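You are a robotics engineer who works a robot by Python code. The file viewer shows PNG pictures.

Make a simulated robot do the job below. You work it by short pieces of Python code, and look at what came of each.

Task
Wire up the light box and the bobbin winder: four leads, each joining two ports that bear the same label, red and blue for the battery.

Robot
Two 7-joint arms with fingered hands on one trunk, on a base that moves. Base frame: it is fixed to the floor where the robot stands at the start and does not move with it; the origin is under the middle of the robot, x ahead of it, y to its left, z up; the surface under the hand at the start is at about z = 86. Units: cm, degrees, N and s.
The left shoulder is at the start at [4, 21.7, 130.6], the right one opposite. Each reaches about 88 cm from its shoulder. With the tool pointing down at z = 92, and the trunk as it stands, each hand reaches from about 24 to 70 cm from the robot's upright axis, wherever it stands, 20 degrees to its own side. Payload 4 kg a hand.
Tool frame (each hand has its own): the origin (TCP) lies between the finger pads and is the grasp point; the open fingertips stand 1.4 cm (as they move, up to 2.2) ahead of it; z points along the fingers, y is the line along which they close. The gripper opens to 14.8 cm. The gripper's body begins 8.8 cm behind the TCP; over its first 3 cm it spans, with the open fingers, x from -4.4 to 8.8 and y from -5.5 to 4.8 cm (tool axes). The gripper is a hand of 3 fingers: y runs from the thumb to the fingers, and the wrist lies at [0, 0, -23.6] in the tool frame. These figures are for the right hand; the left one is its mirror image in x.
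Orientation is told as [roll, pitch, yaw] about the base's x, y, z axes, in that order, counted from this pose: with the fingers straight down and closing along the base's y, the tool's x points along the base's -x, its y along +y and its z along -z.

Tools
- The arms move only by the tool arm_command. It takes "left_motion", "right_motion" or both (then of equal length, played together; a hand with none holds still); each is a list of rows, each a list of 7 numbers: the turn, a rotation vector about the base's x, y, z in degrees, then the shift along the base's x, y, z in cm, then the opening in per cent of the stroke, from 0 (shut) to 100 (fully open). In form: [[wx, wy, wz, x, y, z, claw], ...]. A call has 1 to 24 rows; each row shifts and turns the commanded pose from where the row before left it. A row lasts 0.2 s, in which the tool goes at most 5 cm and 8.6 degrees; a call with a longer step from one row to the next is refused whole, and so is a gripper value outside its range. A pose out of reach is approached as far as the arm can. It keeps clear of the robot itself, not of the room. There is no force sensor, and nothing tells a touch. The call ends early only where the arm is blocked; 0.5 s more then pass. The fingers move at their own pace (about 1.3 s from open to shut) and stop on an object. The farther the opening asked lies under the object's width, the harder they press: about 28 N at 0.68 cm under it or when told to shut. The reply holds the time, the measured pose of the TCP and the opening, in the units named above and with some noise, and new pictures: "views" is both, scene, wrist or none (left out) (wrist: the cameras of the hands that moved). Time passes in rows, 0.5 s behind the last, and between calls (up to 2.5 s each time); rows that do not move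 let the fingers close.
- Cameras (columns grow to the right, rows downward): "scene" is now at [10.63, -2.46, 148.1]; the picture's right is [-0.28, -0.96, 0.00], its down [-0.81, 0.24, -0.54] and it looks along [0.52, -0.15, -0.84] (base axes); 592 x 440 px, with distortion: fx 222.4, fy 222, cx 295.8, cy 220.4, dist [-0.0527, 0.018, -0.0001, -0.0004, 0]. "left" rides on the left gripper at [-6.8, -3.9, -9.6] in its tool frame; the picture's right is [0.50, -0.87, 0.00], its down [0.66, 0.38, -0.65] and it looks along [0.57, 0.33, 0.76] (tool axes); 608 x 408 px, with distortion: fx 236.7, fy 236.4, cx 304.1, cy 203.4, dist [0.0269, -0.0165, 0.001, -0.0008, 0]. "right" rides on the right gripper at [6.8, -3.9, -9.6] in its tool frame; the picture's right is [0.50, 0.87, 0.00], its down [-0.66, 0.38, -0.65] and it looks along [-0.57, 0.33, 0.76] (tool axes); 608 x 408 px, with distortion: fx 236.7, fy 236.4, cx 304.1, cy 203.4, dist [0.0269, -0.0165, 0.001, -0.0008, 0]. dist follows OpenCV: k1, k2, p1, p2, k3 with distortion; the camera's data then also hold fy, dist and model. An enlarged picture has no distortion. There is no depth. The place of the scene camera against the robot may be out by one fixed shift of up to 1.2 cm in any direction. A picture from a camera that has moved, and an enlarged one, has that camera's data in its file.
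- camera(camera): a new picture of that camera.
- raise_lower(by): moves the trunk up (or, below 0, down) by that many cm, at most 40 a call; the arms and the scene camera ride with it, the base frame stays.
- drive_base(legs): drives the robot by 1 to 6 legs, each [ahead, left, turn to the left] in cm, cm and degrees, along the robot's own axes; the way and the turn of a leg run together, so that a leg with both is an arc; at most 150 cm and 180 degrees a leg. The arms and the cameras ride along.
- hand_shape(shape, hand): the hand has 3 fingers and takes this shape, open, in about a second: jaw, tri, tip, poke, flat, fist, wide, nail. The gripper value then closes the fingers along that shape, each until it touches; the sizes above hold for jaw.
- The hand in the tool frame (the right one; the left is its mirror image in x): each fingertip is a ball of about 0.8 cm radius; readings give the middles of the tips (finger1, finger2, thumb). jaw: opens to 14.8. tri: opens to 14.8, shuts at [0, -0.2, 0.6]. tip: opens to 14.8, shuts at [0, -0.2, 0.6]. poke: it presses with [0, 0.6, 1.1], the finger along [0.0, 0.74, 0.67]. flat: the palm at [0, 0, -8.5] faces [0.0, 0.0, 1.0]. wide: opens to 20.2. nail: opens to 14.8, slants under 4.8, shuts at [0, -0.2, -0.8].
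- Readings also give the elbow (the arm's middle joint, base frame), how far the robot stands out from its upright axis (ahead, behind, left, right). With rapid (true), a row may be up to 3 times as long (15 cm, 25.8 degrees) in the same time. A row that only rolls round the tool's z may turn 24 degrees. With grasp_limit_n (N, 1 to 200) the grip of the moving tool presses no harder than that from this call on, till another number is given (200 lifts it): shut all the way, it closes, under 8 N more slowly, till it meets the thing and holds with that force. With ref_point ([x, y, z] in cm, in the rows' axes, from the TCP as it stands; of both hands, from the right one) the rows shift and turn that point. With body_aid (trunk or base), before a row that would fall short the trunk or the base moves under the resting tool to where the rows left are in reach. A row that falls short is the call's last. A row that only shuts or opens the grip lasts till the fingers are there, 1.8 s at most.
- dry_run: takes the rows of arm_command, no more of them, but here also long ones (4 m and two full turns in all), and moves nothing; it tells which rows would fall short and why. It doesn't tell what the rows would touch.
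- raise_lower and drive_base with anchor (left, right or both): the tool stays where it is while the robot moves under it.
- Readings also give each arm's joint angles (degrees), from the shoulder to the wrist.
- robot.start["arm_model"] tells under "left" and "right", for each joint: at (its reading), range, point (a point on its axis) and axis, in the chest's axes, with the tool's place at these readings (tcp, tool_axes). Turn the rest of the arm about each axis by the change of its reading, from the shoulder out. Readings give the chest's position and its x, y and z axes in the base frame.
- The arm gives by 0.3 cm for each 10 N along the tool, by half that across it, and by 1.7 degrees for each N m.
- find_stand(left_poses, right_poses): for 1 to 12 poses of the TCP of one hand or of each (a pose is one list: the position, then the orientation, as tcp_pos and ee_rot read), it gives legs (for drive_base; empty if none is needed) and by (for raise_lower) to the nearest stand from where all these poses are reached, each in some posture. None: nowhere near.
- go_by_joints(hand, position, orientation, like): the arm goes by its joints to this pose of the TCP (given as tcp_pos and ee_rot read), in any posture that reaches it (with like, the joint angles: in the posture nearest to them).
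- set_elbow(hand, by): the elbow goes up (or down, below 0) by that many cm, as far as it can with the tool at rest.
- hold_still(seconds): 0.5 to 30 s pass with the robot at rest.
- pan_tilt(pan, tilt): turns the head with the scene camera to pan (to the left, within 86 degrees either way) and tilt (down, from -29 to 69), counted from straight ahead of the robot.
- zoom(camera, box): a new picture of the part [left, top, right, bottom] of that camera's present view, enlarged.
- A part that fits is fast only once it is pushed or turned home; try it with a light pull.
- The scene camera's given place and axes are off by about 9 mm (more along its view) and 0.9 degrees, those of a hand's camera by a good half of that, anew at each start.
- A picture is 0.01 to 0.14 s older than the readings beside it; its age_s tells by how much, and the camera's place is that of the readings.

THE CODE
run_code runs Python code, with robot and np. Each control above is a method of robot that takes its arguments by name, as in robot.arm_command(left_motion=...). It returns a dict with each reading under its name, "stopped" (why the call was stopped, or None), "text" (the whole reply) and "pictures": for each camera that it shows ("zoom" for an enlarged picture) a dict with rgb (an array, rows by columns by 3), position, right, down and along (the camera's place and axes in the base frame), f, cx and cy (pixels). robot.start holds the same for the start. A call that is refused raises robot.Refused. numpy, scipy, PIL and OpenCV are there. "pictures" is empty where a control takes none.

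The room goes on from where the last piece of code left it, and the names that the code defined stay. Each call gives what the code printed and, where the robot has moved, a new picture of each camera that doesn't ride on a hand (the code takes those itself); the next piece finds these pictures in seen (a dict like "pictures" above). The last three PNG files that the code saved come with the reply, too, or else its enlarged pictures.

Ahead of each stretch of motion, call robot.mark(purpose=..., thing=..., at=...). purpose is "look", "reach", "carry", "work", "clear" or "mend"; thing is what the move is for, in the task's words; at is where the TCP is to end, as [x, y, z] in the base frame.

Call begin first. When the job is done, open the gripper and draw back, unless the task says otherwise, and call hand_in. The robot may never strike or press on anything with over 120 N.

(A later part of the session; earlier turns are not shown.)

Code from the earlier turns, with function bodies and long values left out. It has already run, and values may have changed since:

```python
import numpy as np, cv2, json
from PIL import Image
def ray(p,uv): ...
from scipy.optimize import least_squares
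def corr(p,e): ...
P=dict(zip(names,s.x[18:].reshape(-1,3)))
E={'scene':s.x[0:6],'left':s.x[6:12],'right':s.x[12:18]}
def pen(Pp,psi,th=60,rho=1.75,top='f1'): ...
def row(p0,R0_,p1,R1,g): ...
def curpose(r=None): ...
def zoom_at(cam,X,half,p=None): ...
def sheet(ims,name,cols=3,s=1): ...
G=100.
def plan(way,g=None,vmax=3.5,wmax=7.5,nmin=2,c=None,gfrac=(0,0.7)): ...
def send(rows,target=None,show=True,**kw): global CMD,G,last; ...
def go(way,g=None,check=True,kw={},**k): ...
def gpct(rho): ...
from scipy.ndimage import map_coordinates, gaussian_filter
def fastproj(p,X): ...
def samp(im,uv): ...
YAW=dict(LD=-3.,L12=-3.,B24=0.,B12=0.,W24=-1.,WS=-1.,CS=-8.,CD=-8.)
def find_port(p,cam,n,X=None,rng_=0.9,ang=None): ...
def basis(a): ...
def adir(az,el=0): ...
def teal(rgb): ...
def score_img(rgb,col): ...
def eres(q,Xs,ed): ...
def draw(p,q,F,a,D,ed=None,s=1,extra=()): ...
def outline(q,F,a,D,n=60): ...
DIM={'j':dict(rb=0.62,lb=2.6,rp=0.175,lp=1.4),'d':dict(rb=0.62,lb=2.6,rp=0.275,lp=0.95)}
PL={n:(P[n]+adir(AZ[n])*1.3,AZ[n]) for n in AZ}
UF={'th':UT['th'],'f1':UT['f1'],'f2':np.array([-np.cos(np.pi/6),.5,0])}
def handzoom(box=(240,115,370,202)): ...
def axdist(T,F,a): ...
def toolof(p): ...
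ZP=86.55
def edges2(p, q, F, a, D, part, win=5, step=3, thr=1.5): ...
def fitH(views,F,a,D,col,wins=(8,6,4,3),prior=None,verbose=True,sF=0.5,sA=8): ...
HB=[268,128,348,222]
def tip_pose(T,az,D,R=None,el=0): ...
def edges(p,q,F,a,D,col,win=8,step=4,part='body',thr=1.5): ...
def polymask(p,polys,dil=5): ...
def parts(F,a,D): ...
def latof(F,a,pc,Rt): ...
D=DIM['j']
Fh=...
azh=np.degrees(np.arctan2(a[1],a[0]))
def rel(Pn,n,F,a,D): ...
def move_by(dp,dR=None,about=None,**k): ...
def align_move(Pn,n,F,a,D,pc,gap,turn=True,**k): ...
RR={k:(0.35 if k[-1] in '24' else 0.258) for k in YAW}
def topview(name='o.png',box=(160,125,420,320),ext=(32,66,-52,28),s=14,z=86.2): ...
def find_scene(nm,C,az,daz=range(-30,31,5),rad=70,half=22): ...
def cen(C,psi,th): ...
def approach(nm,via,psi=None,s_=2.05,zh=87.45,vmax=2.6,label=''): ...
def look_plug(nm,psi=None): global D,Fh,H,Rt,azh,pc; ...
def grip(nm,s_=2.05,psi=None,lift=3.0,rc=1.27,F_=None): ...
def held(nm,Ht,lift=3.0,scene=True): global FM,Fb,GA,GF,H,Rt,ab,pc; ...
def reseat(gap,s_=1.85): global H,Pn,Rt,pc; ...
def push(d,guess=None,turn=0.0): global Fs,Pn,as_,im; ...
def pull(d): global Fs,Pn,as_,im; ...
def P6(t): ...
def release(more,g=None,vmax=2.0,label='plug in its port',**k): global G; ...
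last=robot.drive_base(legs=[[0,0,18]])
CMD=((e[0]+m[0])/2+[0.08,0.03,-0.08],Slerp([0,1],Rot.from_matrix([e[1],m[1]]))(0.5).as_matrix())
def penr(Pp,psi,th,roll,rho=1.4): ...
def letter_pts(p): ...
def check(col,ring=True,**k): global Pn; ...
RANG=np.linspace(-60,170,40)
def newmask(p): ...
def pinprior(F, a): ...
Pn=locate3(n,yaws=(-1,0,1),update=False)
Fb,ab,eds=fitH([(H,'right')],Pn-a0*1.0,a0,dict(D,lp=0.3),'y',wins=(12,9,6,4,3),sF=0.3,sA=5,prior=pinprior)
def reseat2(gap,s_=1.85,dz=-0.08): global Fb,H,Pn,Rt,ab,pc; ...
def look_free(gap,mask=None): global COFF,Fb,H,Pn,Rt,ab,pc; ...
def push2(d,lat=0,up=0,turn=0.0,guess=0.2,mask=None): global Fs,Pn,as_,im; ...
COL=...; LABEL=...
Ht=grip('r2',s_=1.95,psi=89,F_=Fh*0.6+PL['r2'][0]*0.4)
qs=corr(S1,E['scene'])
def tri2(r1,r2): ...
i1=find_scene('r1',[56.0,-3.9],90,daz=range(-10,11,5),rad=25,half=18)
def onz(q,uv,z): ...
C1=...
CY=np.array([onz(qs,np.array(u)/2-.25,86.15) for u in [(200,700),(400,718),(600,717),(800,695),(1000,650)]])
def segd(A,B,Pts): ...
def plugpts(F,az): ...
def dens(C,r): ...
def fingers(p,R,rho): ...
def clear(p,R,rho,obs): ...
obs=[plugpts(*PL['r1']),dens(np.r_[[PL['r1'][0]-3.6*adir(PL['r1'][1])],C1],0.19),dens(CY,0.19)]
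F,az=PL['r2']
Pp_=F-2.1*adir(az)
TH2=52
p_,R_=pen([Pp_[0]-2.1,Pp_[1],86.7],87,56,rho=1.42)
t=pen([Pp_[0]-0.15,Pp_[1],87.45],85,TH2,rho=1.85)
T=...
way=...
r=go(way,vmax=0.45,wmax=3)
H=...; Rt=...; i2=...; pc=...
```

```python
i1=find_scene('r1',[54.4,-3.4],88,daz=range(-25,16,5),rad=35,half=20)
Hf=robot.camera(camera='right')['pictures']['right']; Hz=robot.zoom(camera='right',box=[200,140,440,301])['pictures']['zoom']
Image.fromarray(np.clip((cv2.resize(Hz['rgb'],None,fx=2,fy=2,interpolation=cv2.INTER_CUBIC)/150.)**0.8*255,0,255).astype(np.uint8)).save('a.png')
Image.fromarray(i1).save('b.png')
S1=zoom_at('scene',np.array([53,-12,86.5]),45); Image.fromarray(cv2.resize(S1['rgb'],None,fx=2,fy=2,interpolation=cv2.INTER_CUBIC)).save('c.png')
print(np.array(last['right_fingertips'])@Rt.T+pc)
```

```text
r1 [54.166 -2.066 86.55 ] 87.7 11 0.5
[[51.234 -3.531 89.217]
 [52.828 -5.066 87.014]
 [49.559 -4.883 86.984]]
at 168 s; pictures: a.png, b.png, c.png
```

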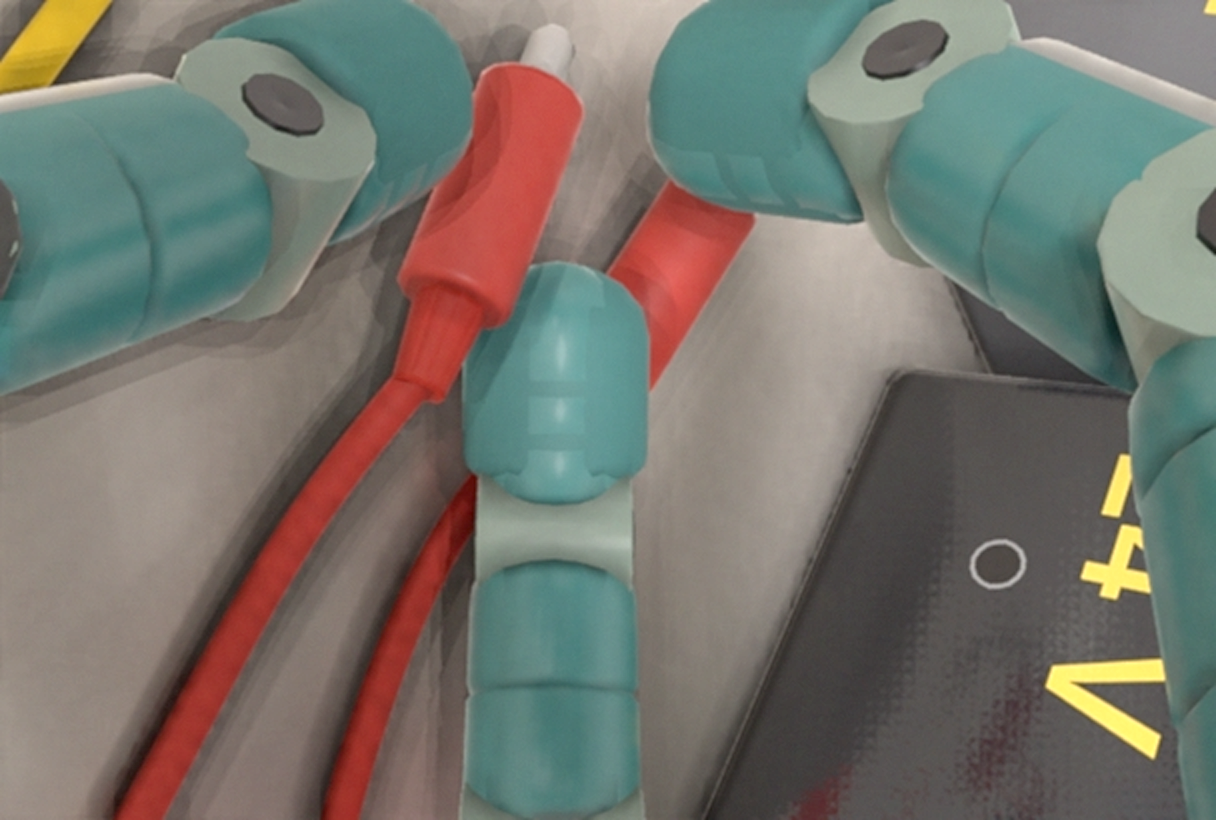

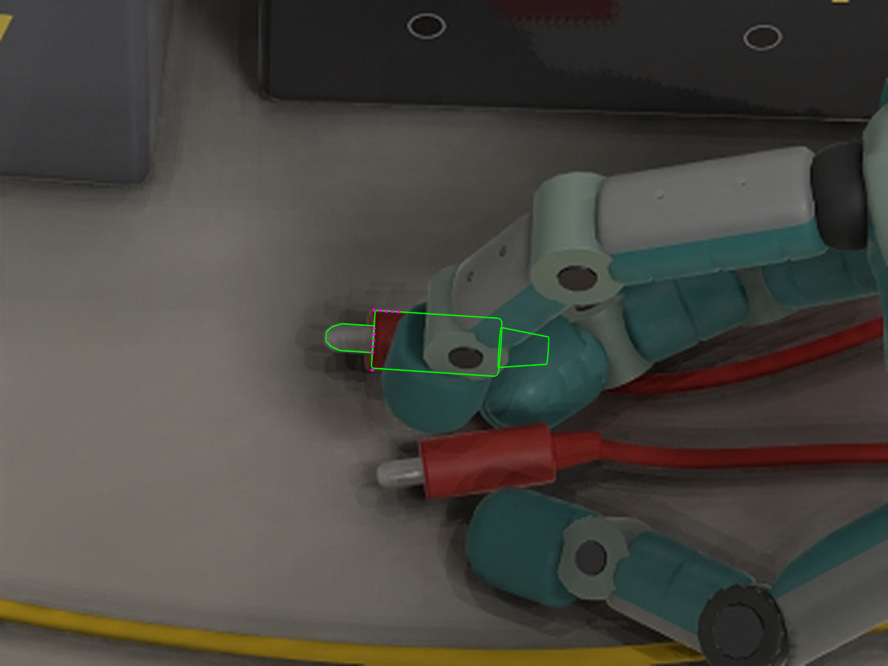

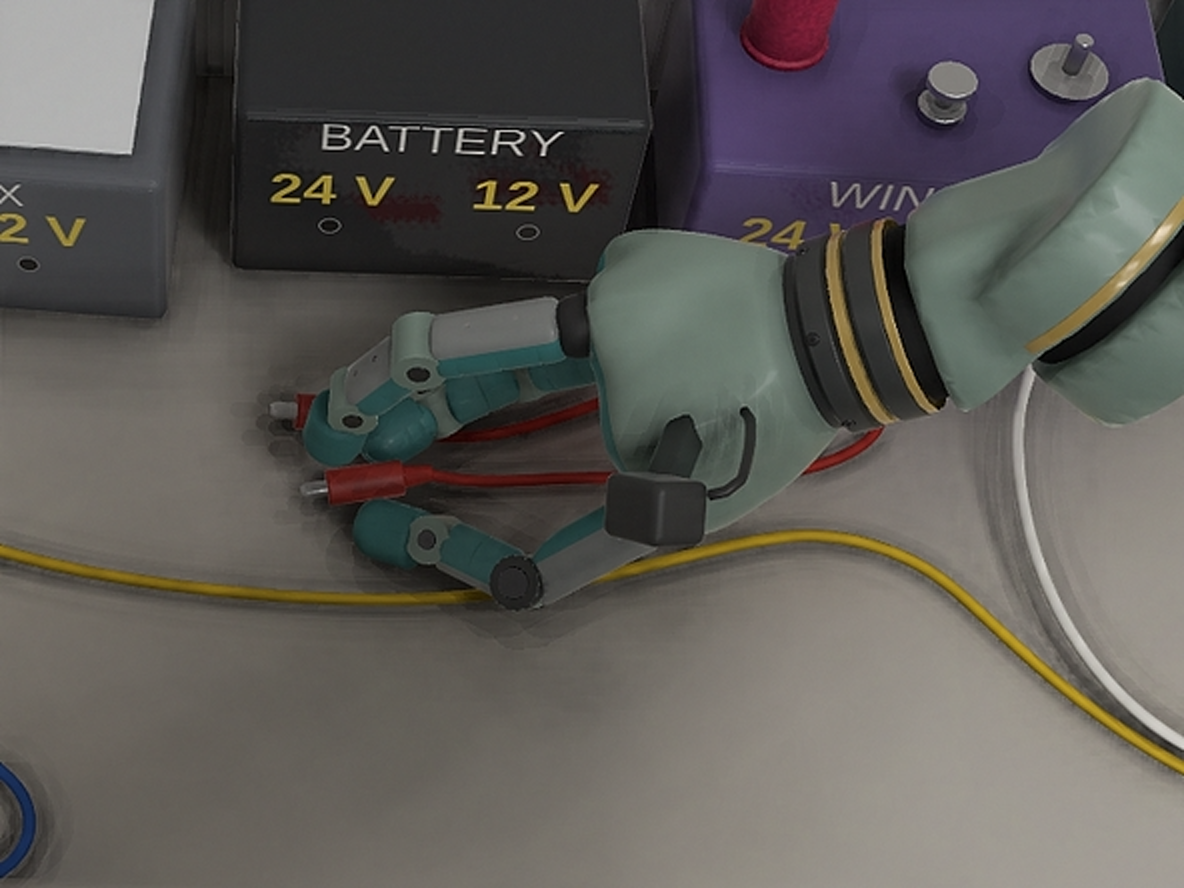

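```python
c0=np.array([Pp_[0]-2.2,Pp_[1]+0.55,86.92]); rows=[]; prev=CMD
def addrow(p,rho):
    global prev
    rows.append([float(v) for v in row(*prev,*p,gpct(rho))]); prev=p
for f in (0.2,0.5,0.8,1.0,1.0):
    rho=1.85+1.35*f; addrow(pen(c0+[1.17*f,0,-0.03],87,56,rho=rho),rho)
F,az=PL['r2']; P2_=F-1.95*adir(az)
addrow(pen(c0+[1.17,0,0.6],87,56,rho=3.2),3.2); addrow(pen(c0+[1.1,0,1.3],87,56,rho=3.15),3.15)
addrow(pen([P2_[0]+0.5,P2_[1],88.2],89,56,rho=2.6),2.6); addrow(pen([P2_[0]+0.15,P2_[1],88.0],90,56,rho=2.15),2.15); addrow(pen([P2_[0],P2_[1],87.55],91,56,rho=2.0),2.0)
print(np.round(rows,2)); tx=robot.dry_run(right_motion=rows)['text']
if 'every row' in tx:
    robot.mark(purpose='mend',thing='parting the two red plugs',at=[float(v) for v in prev[0]])
    send(rows,prev,grasp_limit_n=7)
    i2=find_scene('r2',[51.2,-4.4],98,daz=range(-15,16,5),rad=35,half=24); look_plug('r2'); Image.fromarray(i2).save('b.png')
```

```text
[[ 0.    0.    0.    0.24  0.08  0.08 17.84]
 [ 0.    0.    0.    0.36  0.11  0.17 23.31]
 [ 0.    0.    0.    0.36  0.11  0.17 28.78]
 [ 0.    0.    0.    0.24  0.08  0.11 32.43]
 [ 0.    0.    0.    0.    0.    0.   32.43]
 [ 0.    0.    0.    0.    0.    0.63 32.43]
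 [ 0.    0.    0.   -0.07 -0.01  0.68 31.76]
 [-0.   -0.    2.   -0.19 -0.48 -0.25 24.32]
 [-0.    0.    1.   -0.35 -0.13 -0.39 18.24]
 [ 0.   -0.    1.   -0.15 -0.04 -0.51 16.22]]
t 170.8 stopped None pos [51.41 -5.05 88.68] rot [36.8, 46.1, -43.0] w 2.48 tips [[1.31, 0.78, 0.4], [-1.53, 0.94, 0.35], [0.0, -1.84, 0.48]] q [65.8, 57.6, -110.5, 90.4, -20.4, 29.8, 119.0]
   err [ 0.054 -0.006 -0.035] [ 0.273  0.037 -0.096]
r2 [51.247 -3.195 86.55 ] 102.7 33 0.69
hand view [51.03  -2.781 86.55 ] 102.9 70 0.88 scene [51.247 -3.195 86.55 ] 102.7
[[-0.628 -0.158  3.6    3.603]
 [-2.815 -1.641  0.854  1.85 ]
 [-2.024  2.087  0.855  2.255]]
at 171 s; pictures: scene, a.png, b.png
```

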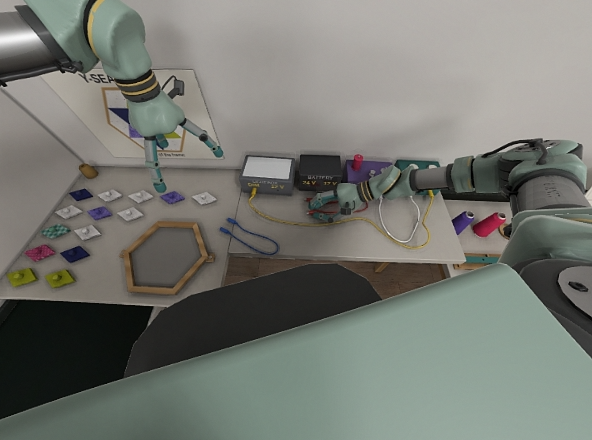

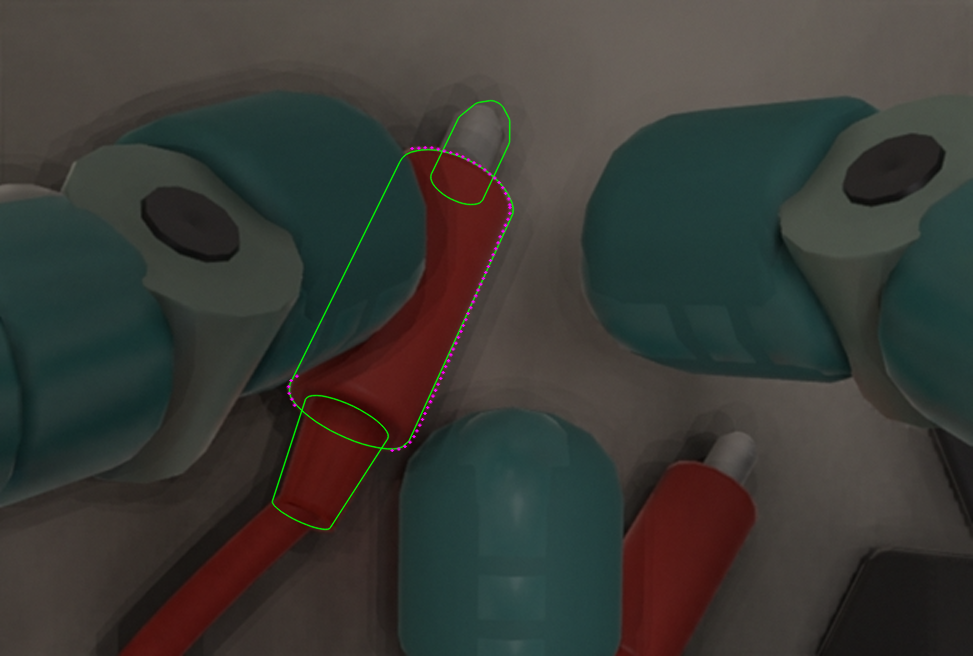

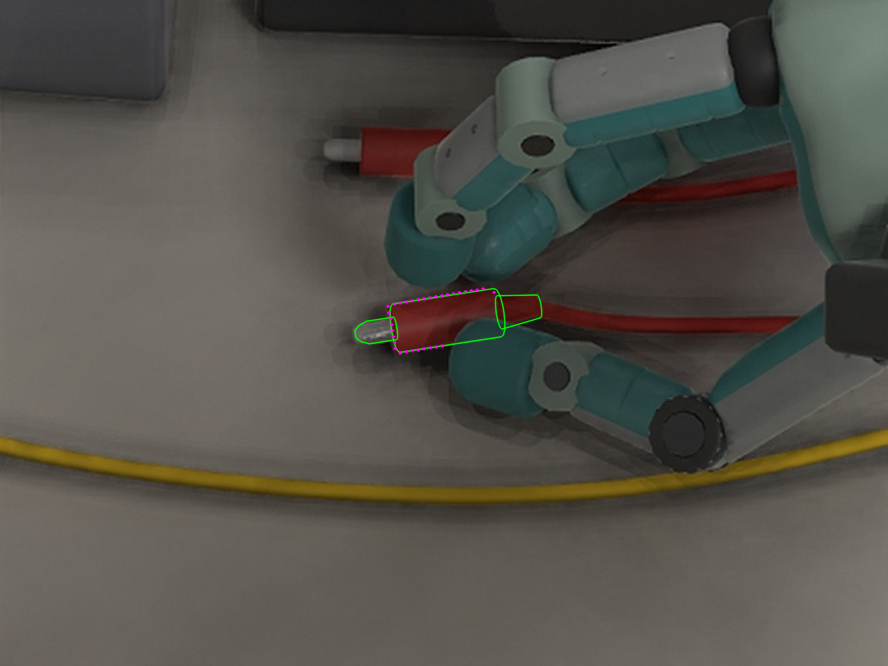

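```python
def pinch(nm,s_=1.95,psi=None,th=58,ro=2.0,rc=1.27,wh=0.5):
    a=adir(azh); F=Fh*wh+PL[nm][0]*(1-wh); Pq=F-s_*a; psi=azh if psi is None else psi
    t=pen([Pq[0],Pq[1],86.68],psi,th,rho=1.85); off=(CMD[0]-pc)*[wh,wh,0]; t=(t[0]+off,t[1])
    g=gpct(ro) if ro else G
    rows,_=plan([t],g=g,vmax=0.3,wmax=3,nmin=3,gfrac=(0,0.5)); rows+=[[0,0,0,0,0,0,g]]
    send(rows,t,show=False,grasp_limit_n=7); print('open tips',last['right_fingertips'])
    t=(t[0]+[0,0,-0.1],t[1]); send([[0,0,0,0,0,-0.1,gpct(rc)]]+[[0,0,0,0,0,0,gpct(rc)]]*3,t)
    Ht=handzoom(HB); p2,R2_=toolof(Ht); m=curpose(); T=np.array(last['right_fingertips'])@m[1].T+m[0]; print('tips',T.round(2),'apart',np.linalg.norm(T[1]-T[2]).round(2))
    Image.fromarray(np.clip((cv2.resize(Ht['rgb'],None,fx=1.5,fy=1.5,interpolation=cv2.INTER_CUBIC)/150.)**0.8*255,0,255).astype(np.uint8)).save('a.png')
    return Ht,T
def lift(h=3.3):
    t=(CMD[0]+[0,0,h],CMD[1]); robot.mark(purpose='carry',thing=LABEL,at=[float(v) for v in t[0]]); return go([t],vmax=0.8)
print(robot.camera(camera='right')['right_fingertips'])
robot.mark(purpose='reach',thing='first red plug',at=[51.6,-5.0,87.7])
Ht,T=pinch('r2',psi=96,th=57,ro=None)
ok=abs(T[1,2]-T[2,2])<0.22 and np.linalg.norm(T[1]-T[2])>2.25
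print(ok)
if ok: lift(); held('r2',Ht)
```

```text
Traceback (most recent call last):
  File "code119", line 14, in <module>
    print(robot.camera(camera='right')['right_fingertips'])
          ~~~~~~~~~~~~~~~~~~~~~~~~~~~~^^^^^^^^^^^^^^^^^^^^
KeyError: 'right_fingertips'
at 171 s; pictures: none, as the robot has not moved
```

```python
robot.mark(purpose='reach',thing='first red plug',at=[51.6,-5.0,87.7])
Ht,T=pinch('r2',psi=96,th=57,ro=None)
ok=abs(T[1,2]-T[2,2])<0.22 and np.linalg.norm(T[1]-T[2])>2.25
print(ok)
if ok: lift(); held('r2',Ht)
```

```text
open tips [[1.67, 0.87, 0.57], [-1.65, 1.0, 0.65], [-0.01, -1.9, 0.5]]
t 174.2 stopped None pos [51.6  -4.87 87.59] rot [37.9, 47.0, -37.0] w 1.33 tips [[0.46, 0.2, 0.17], [-1.02, 0.78, 0.5], [0.04, -1.25, 0.5]] q [64.4, 54.6, -109.6, 83.2, -22.6, 39.5, 113.0]
   err [ 0.024  0.001 -0.093] [0.422 0.21  0.107]
tips [[51.5  -4.47 87.92]
 [52.76 -4.59 86.9 ]
 [50.49 -4.88 86.83]] apart 2.29
True
t 175.9 stopped None pos [51.52 -4.95 90.7 ] rot [37.9, 46.9, -37.1] w 1.21 tips [[0.82, 0.43, 0.41], [-1.26, 0.7, 0.66], [-0.03, -1.39, 0.67]] q [69.7, 57.1, -112.0, 88.4, -24.1, 37.8, 117.9]
   err [-0.056 -0.079 -0.283] [0.362 0.13  0.007]
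fit [51.226 -2.865 89.636 98.574 -4.137] [{'body': (70, 0.51), 'pin': (25, 1.25), 'rel': (43, 1.78)}] sd [0.013 0.025 0.021 0.41  0.569]
lat -0.12451313643086068 GF [ 0.262 -0.103  2.424] GA [0.438 0.2   0.877]
[[-1.415 -0.123  1.623  1.628]
 [-2.052 -1.364  0.038  1.365]
 [-1.923  1.057  0.057  1.059]]
at 176 s; pictures: scene, a.png
```

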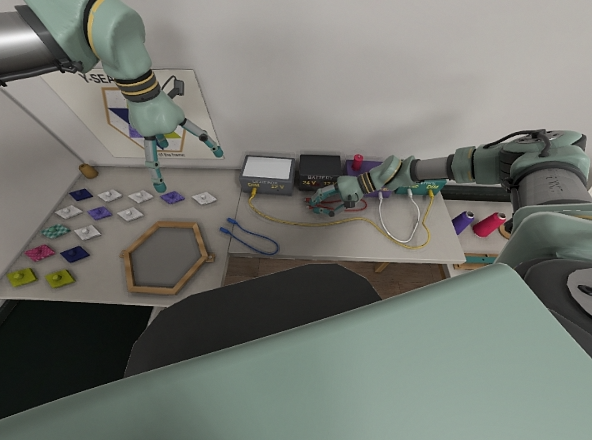

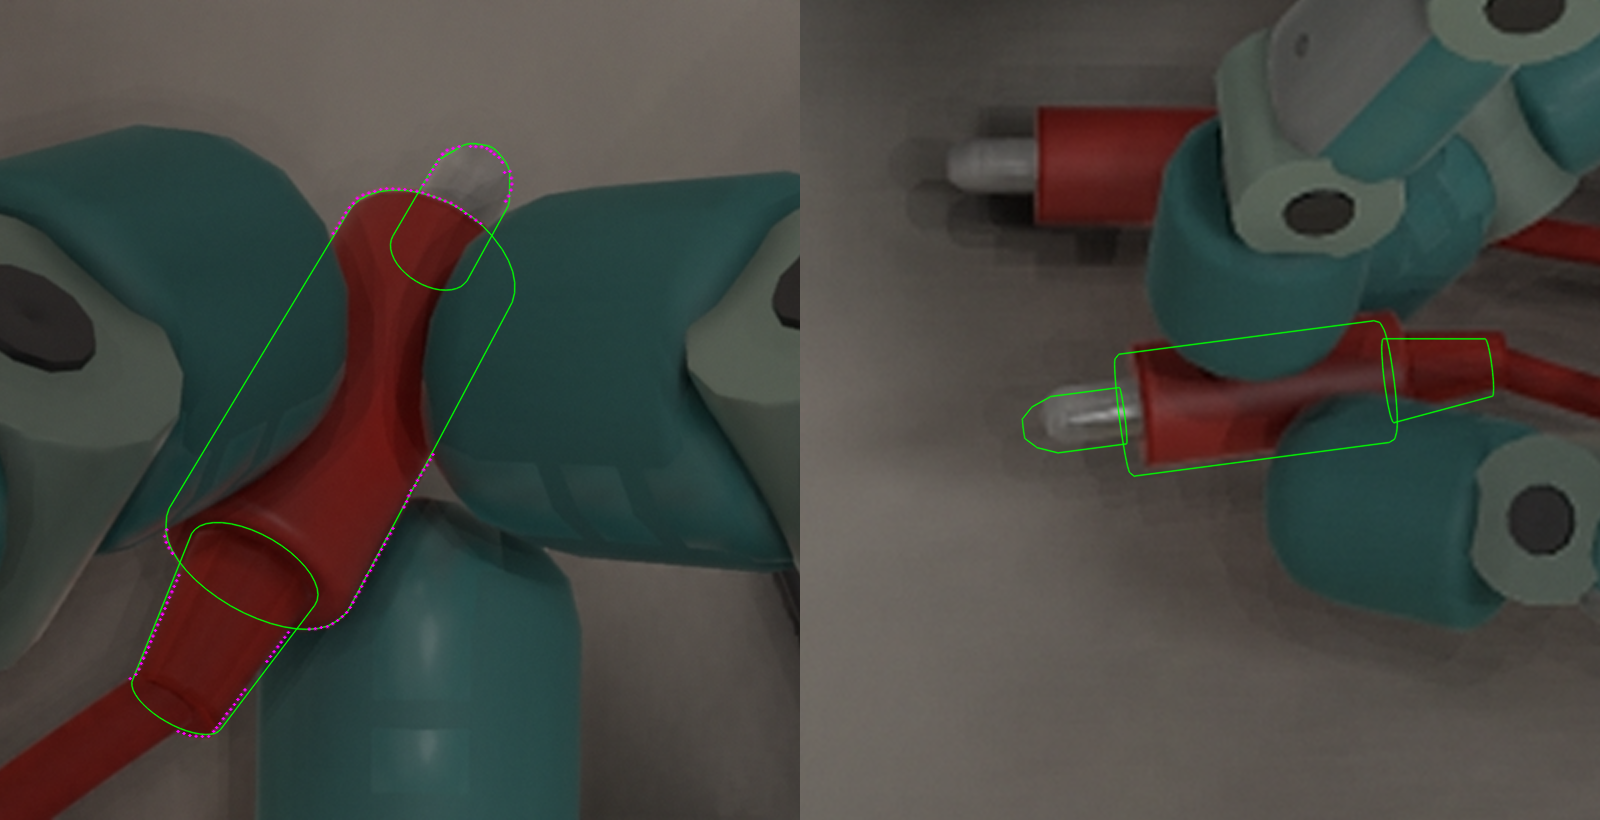

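```python
def fitdims(items,D0,keys,sig,iters=3):
    # items: (pictures, F, a, prior)
    X=np.concatenate([np.r_[F,np.degrees(np.arctan2(a[1],a[0])),np.degrees(np.arcsin(a[2]))] for _,F,a,_ in items]+[[D0[k] for k in keys]]); X0=X.copy(); N=len(items)
    un=lambda X:([(X[5*i:5*i+3],adir(X[5*i+3],X[5*i+4])) for i in range(N)],dict(D0,**dict(zip(keys,X[5*N:]))))
    for w in (8,5,4,3)[:iters+1]:
        ps,Dn=un(X); ED=[]
        for (vs,_,_,_),(F,a) in zip(items,ps):
            ED.append([(q,{'body':edges(p,q,F,a,Dn,'r',win=w if c!='scene' else 3,step=3),'pin':edges2(p,q,F,a,Dn,'pin',w if c!='scene' else 3,3,0.8),'rel':edges2(p,q,F,a,Dn,'rel',w if c!='scene' else 3,3)}) for p,c in vs for q in [corr(p,E[c])]])
        def rs(X):
            ps,Dn=un(X); r=[(X[5*N:]-X0[5*N:])/sig]
            for it,(F,a),ed in zip(items,ps,ED):
                Pt=parts(F,a,Dn); r+=[eres(q,Pt[k],e) for q,e_ in ed for k,e in e_.items()]; r.append(it[3](F,a))
            return np.concatenate(r)
        s_=least_squares(rs,X,loss='soft_l1',f_scale=0.6); X=s_.x
    ps,Dn=un(X); print({k:round(float(v),3) for k,v in Dn.items()}); print('sd',np.sqrt(np.diag(np.linalg.inv(s_.jac.T@s_.jac)))[5*N:].round(3))
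    for (F,a),ed in zip(ps,ED):
        Pt=parts(F,a,Dn); print(F,np.degrees([np.arctan2(a[1],a[0]),np.arcsin(a[2])]),[{k:(len(e),round(float(np.sqrt(np.mean(eres(q,Pt[k],e)**2))),2) if len(e) else 0) for k,e in e_.items()} for q,e_ in ed])
    return ps,Dn,ED
Fz,az_,_=fitH([(Hz,'right')],np.array([51.1,-3.1,86.55]),adir(101),D,'r',wins=(14,9,6,4),sF=0.3,sA=4,prior=lambda F,a:np.r_[np.ones(4)*a[2]/0.01,np.ones(4)*(F[2]-ZP)/0.15])
Zb=zoom_at('scene',PL['r1'][0]*0+np.array([56.3,-3.6,86.55]),18)
items=[([(H,'right')],Fb,ab,lambda F,a:np.ones(9)*(latof(F,a,pc,Rt)+0.03)/0.06),([(Hz,'right')],Fz,az_,lambda F,a:np.r_[np.ones(4)*a[2]/0.02,np.ones(4)*(F[2]-ZP)/0.2])]
ps,Dn,ED=fitdims(items,DIM['d'],['rb','lb','rp','lp','tl','r1','r2','ls'],np.array([.01,.02,.05,.05,.1,.1,.1,.1]))
sheet([draw(H,ED[0][0][0],*ps[0],Dn,np.concatenate(list(ED[0][0][1].values())),2)[:,200:1000],draw(Hz,ED[1][0][0],*ps[1],Dn,np.concatenate(list(ED[1][0][1].values())),4)[:820,600:1400]],'a.png',2)
print(latof(*ps[0],pc,Rt))
```

```text
fit [ 50.911  -2.987  86.581 103.474  -0.642] [{'body': (65, 0.4), 'pin': (16, 2.7), 'rel': (24, 1.25)}] sd [0.022 0.027 0.034 0.756 0.792]
{'rb': 0.615, 'lb': 2.619, 'rp': 0.255, 'lp': 0.93, 'tl': 0.134, 'r1': 0.395, 'r2': 0.259, 'ls': 1.037, 'c': 0.07}
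sd [0.004 0.024 0.006 0.03  0.025 0.004 0.009 0.016]
[51.293 -2.756 89.509] [98.589 -4.099] [{'body': (74, 0.32), 'pin': (26, 0.49), 'rel': (45, 0.32)}]
[50.932 -2.968 86.548] [103.305  -0.512] [{'body': (68, 0.42), 'pin': (10, 0.94), 'rel': (18, 0.81)}]
-0.04565261420993184
at 176 s; pictures: a.png
```

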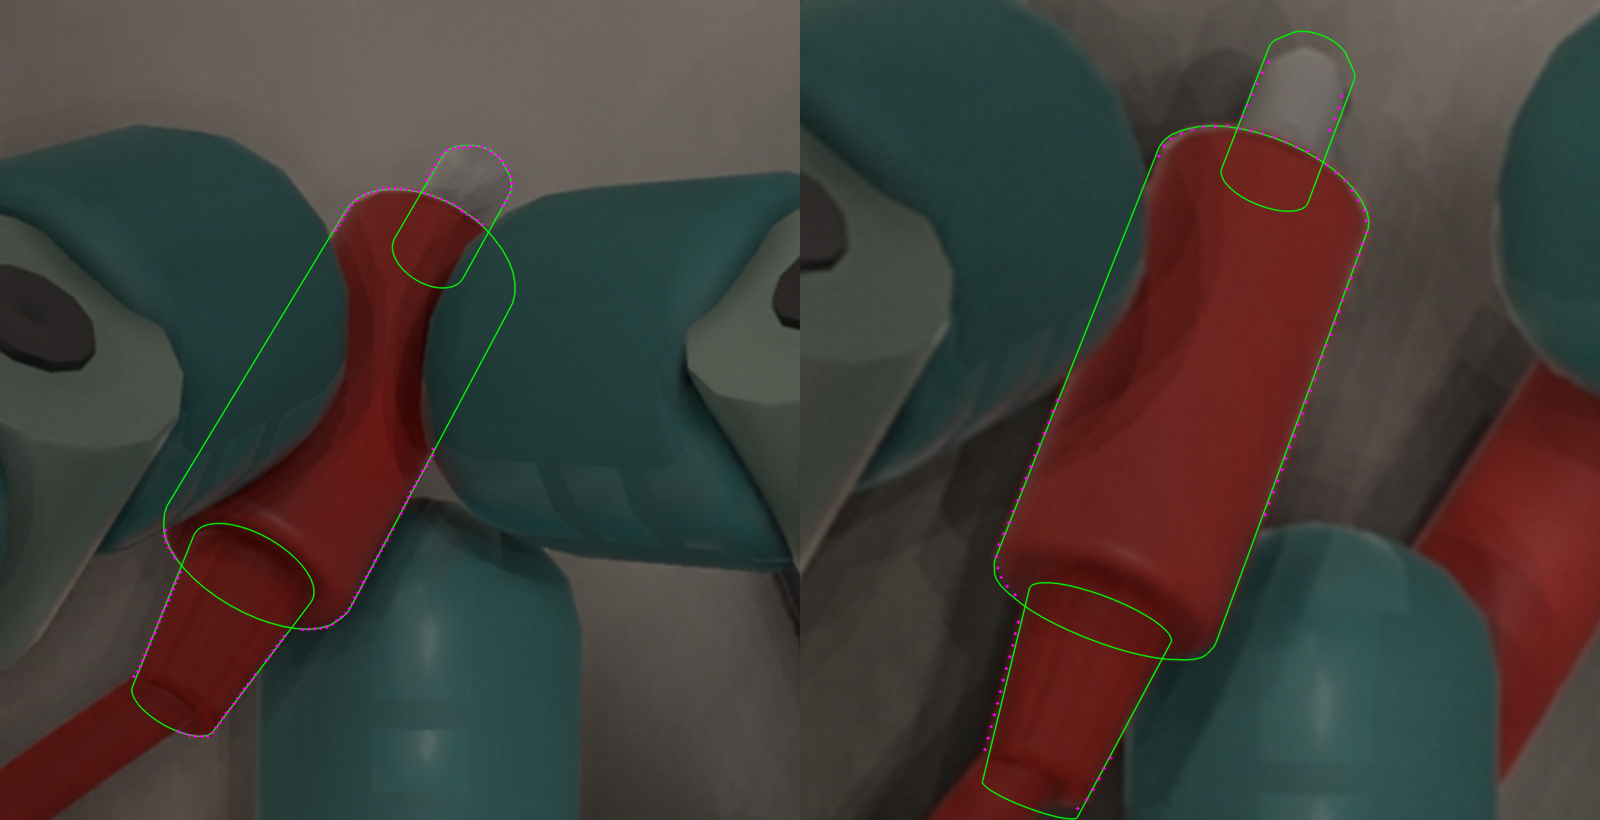

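```python
DIM['d']=dict(Dn,tl=0.2,lp=0.94); D=DIM['d']; Fb,ab=ps[0]; GF,GA=Rt.T@(Fb-pc),Rt.T@ab
print(GF,GA,axdist(np.array(last['right_fingertips'])@Rt.T+pc,Fb,ab))
n='W24'; nn,e1,e2=basis(adir(YAW[n])); print(P[n],YAW[n],RR[n])
way=[tip_pose([51.5,-6,92.5],72,D),tip_pose([52,-14,92.8],30,D),tip_pose(P[n]-nn*4.0+[0,0,1.3],YAW[n]+2,D),tip_pose(P[n]-nn*0.6,YAW[n],D)]
robot.mark(purpose='carry',thing='first red plug to the winder 24 V port',at=[float(v) for v in way[-1][0]])
r=go(way,vmax=2.0,wmax=6.5)
if r is not None: check('r')
```

```text
[ 0.178 -0.061  2.578] [0.438 0.2   0.876] [[-1.521 -0.039  1.744  1.745]
 [-2.159 -1.281  0.159  1.291]
 [-2.029  1.141  0.179  1.154]]
[ 59.081 -18.931  88.949] -1.5684933836379336 0.35
t 180.2 stopped None pos [ 55.21 -18.85  90.  ] rot [42.3, 49.7, -134.1] w 1.27 tips [[0.82, 0.43, 0.41], [-1.26, 0.7, 0.66], [-0.03, -1.39, 0.67]] q [-6.0, 36.7, -23.6, 121.4, -1.7, -78.7, 149.3]
   err [-0.006  0.014 -0.078] [ 0.043 -0.123 -0.074]
locate W24 [ 59.191 -19.04   88.865] yaw -1.99 pts 269 med 0.006
moved in hand [-0.019  0.001  0.056] [-0.125  0.352 -0.019] 144
tip (ahead,left,up), axis (left,up): [-0.672 -0.06  -0.024] [-0.293  0.079]
ring True 0.357 4.8 -> [-0.678 -0.04  -0.046] [-0.293  0.079]
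at 180 s; pictures: scene, a.png
```

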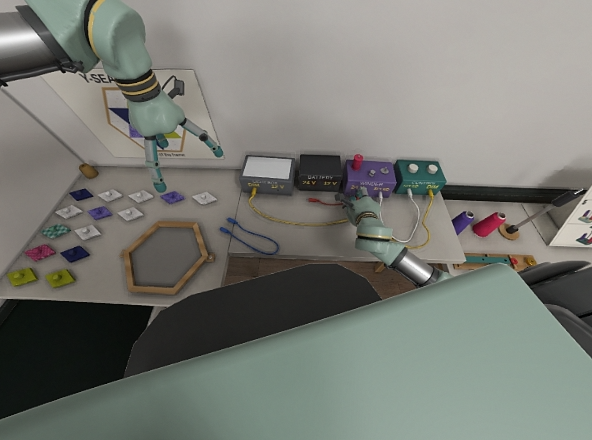

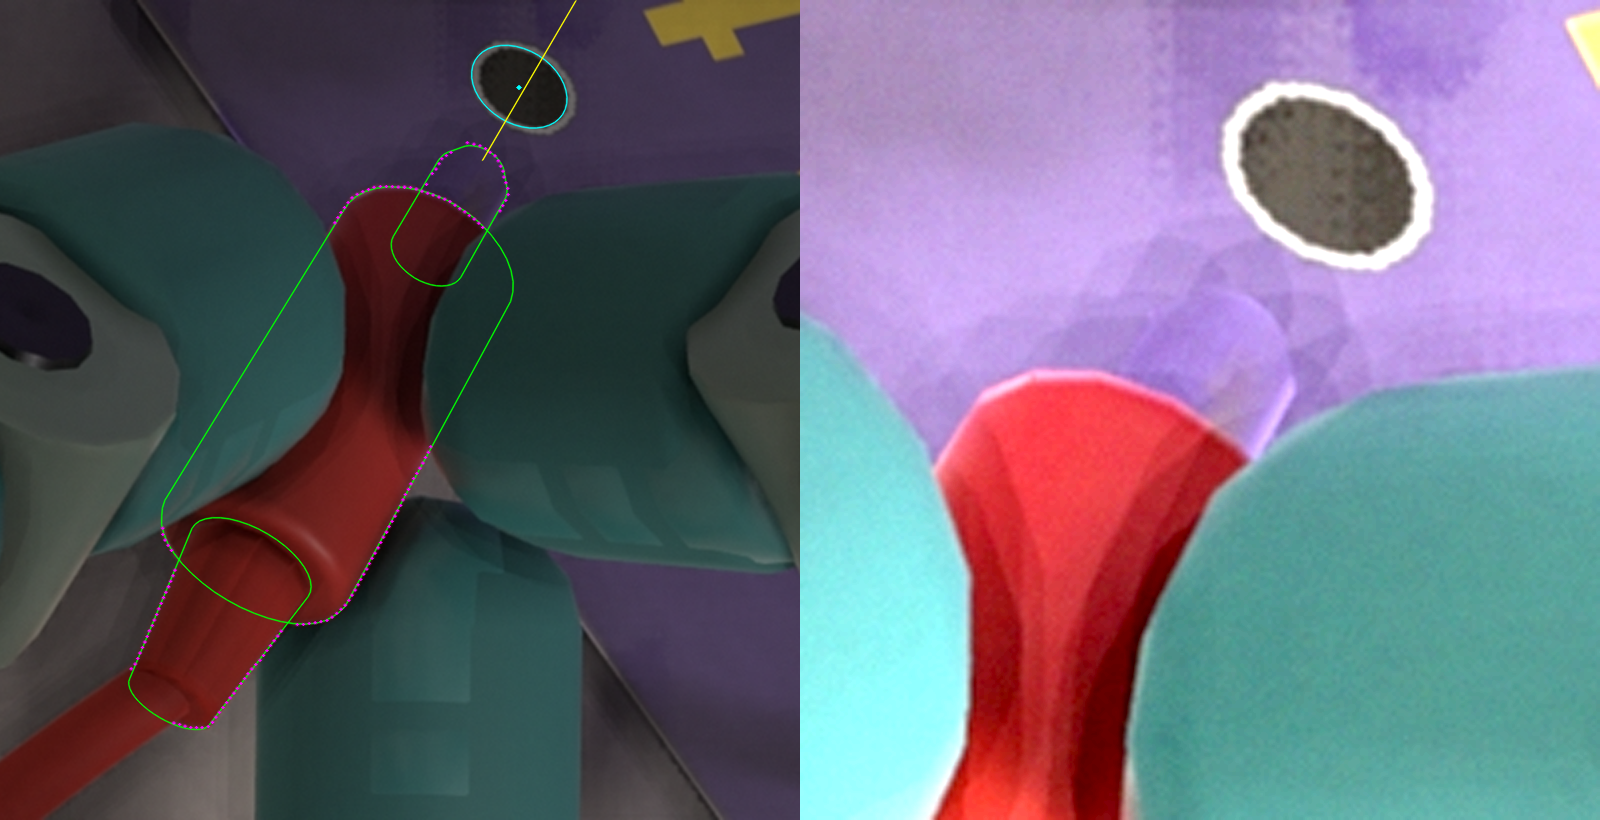

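```python
robot.mark(purpose='work',thing='first red plug into the winder 24 V port',at=[float(v) for v in CMD[0]+nn*1.6])
align_move(Pn,n,Fb,ab,D,pc,0.14,turn=False,vmax=0.25,wmax=1,nmin=3)
check('r'); print(last['right_elbow'])
```

```text
t 181.6 stopped None pos [ 55.76 -18.86  89.98] rot [42.3, 49.7, -134.1] w 1.27 tips [[0.82, 0.43, 0.41], [-1.26, 0.7, 0.66], [-0.03, -1.39, 0.67]] q [-5.2, 36.6, -23.5, 120.8, -1.2, -78.5, 148.8]
   err [ 0.005 -0.021 -0.145] [ 0.043 -0.123 -0.074]
locate W24 [ 59.191 -19.073  88.825] yaw -2.11 pts 290 med 0.008
moved in hand [ 0.002 -0.006 -0.003] [-0.076 -0.101  0.062] 147
tip (ahead,left,up), axis (left,up): [-0.192  0.011  0.029] [-0.343 -0.131]
ring True 0.357 4.1 -> [-0.195  0.031  0.009] [-0.343 -0.131]
[16.81, -39.04, 100.32]
at 182 s; pictures: scene, a.png
```

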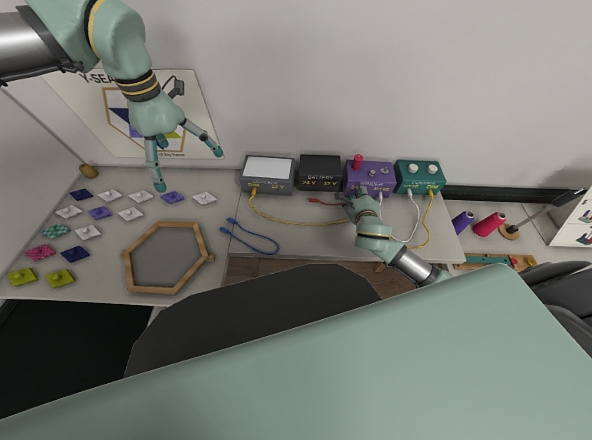

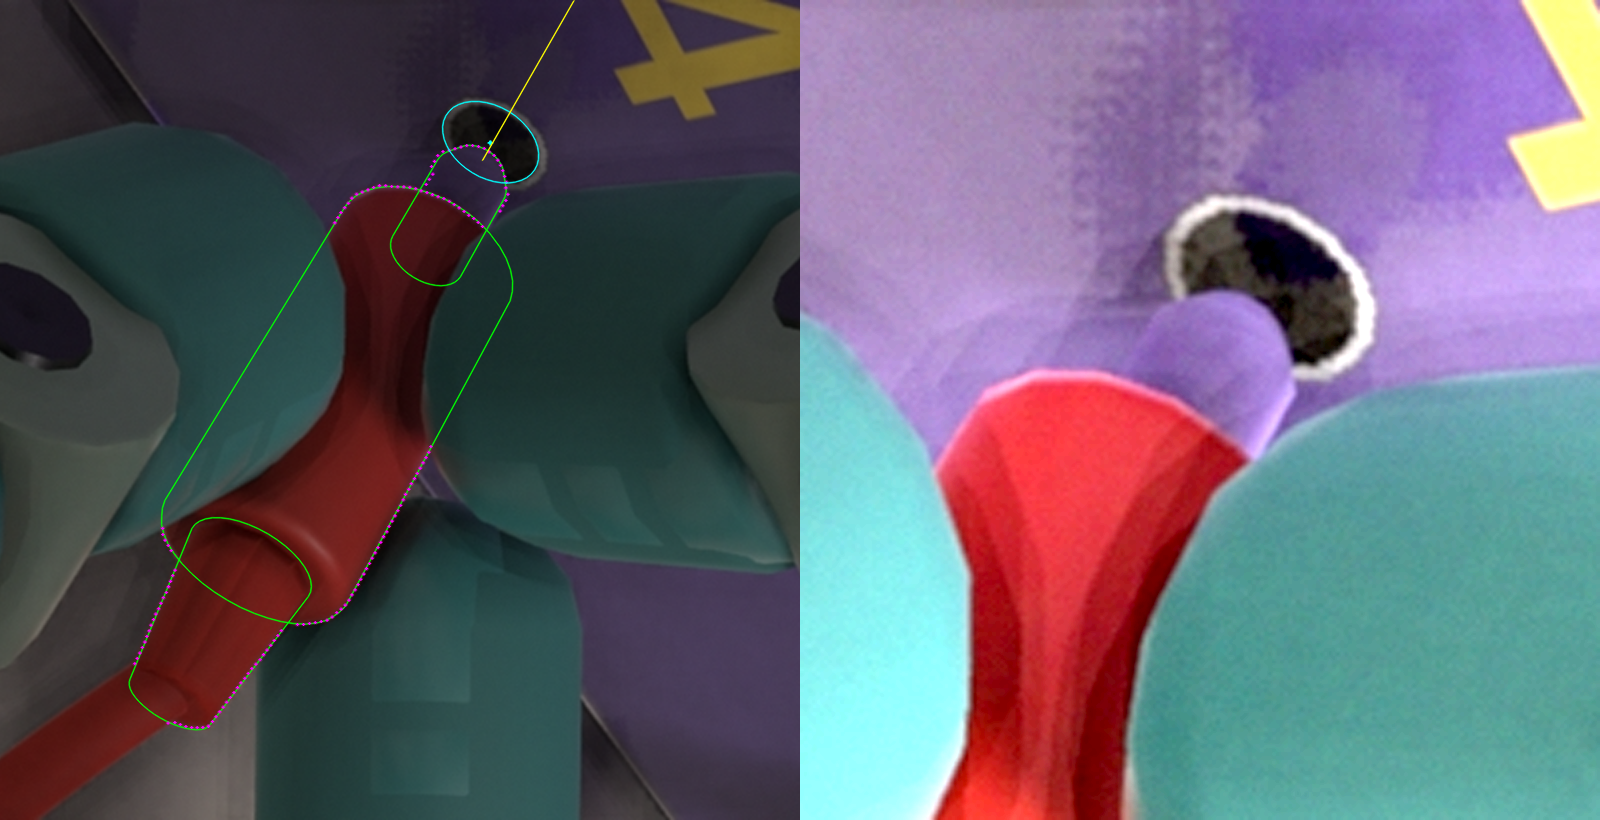

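```python
move_by(nn*0.85-e1*0.025,vmax=0.25,nmin=4)
check('r',pin=False,ring=False)
```

```text
t 183.4 stopped None pos [ 56.34 -18.84  89.92] rot [42.0, 49.6, -134.1] w 1.37 tips [[0.37, 0.25, 0.17], [-1.09, 0.81, 0.5], [0.01, -1.24, 0.5]] q [-4.0, 37.1, -24.2, 119.6, -0.7, -78.1, 149.2]
   err [-0.264  0.048 -0.205] [0.107 0.087 0.154]
locate W24 [ 59.097 -19.032  88.871] yaw -1.99 pts 311 med 0.008
moved in hand [-0.214  0.04   0.113] [-4.198  2.036  1.371] 41
tip (ahead,left,up), axis (left,up): [ 0.489 -0.189 -0.325] [-4.102 -3.121]
at 183 s; pictures: scene, a.png
```

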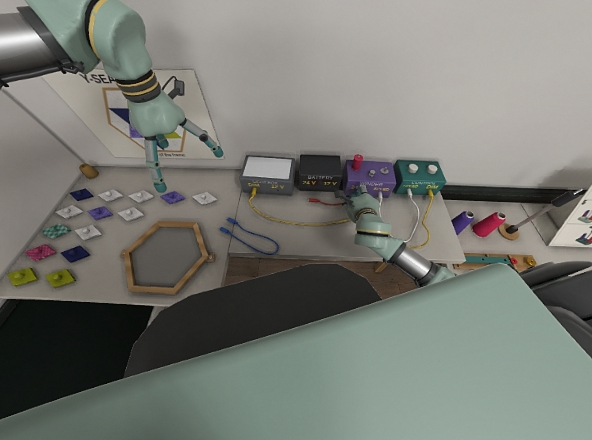

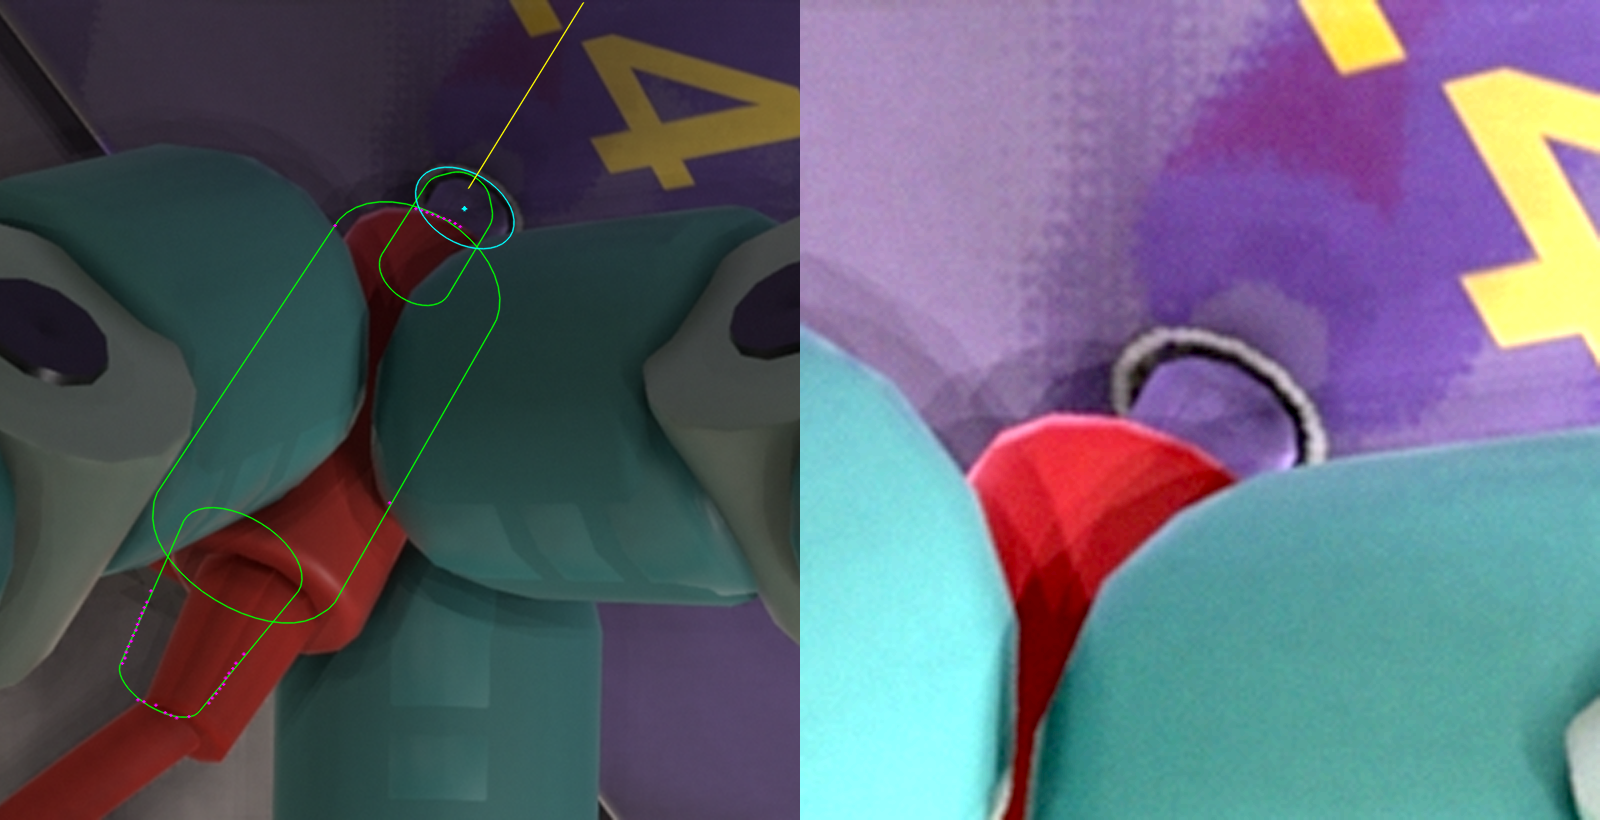

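```python
def ringfix(Pn,H):
    uv,r_,q_=find_port(H,'right',n,X=Pn,rng_=0.08,ang=RANG); o,d=ray(corr(H,E['right']),uv); P2=o+d*((Pn-o)@d)
    return P2 if (q_>2 and np.linalg.norm(P2-Pn)<0.09) else Pn
def fit_in(gap0=None,mask=None,col=None,show=True):
    global H,pc,Rt,Fb,ab,Pn
    col=col or COL; nn,e1,e2=basis(adir(YAW[n])); q=corr(H,E['right']); H.pop('fm',None)
    if mask: H['fm']=polymask(H,mask,5)
    else: H['fm']=cv2.dilate((teal(H['rgb'])*(np.mgrid[:H['rgb'].shape[0],:H['rgb'].shape[1]][0]<262)).astype(np.uint8),np.ones((5,5),np.uint8))
    S=gaussian_filter(score_img(H['rgb'],col),1.5); gy,gx=np.gradient(S); m=1-H['fm'].astype(float); best=(-1,)
    for g in np.arange(-0.1,1.3,0.05):
        for el in (-4,0,4,8,12):
            for dz in (-6,-3,0,3,6):
                a=adir(YAW[n]+dz,el); x,nr=outline(q,Pn-a*g,a,D,120); v=np.sqrt(np.clip(-(samp(gx*m,x)*nr[:,0]+samp(gy*m,x)*nr[:,1]),0,None)).mean()
                if v>best[0]: best=(v,g,a)
    def pinprior(F,a):
        v=np.cross(Pn-F,a); return np.tile([v@e1/0.04,v@e2/0.04],4)
    Fb,ab,eds=fitH([(H,'right')],Pn-best[2]*best[1],best[2],dict(D,lp=0.25),col,wins=(7,5,3),sF=0.3,sA=6,prior=pinprior)
    g=float((Pn-Fb)@nn); print('tip, axis',*rel(Pn,n,Fb,ab,D),'gap',round(g,2)); print(axdist(np.array(last['right_fingertips'])@Rt.T+pc,Fb,ab))
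    Image.fromarray(draw(H,q,Fb,ab,D,eds[0],2,extra=fastproj(q,Pn))[:,200:1000]).save('a.png'); return g
Pn=ringfix(Pn,H); g=fit_in()
S1=zoom_at('scene',Pn-nn*1.0,16); Image.fromarray(cv2.resize(np.clip((S1['rgb']/170.)**0.8*255,0,255).astype(np.uint8),None,fx=2,fy=2,interpolation=cv2.INTER_CUBIC)).save('b.png')
```

```text
fit [ 58.42  -19.014  88.936  -2.016  -1.675] [{'body': (56, 0.36), 'pin': (0, 0), 'rel': (47, 0.32)}] sd [0.034 0.019 0.022 0.701 0.928]
tip, axis [ 0.247 -0.002  0.017] [-0.447 -1.675] gap 0.69
[[-1.82  -0.077  1.29   1.292]
 [-2.019 -1.281  0.258  1.307]
 [-1.966  1.044  0.204  1.064]]
at 183 s; pictures: a.png, b.png
```

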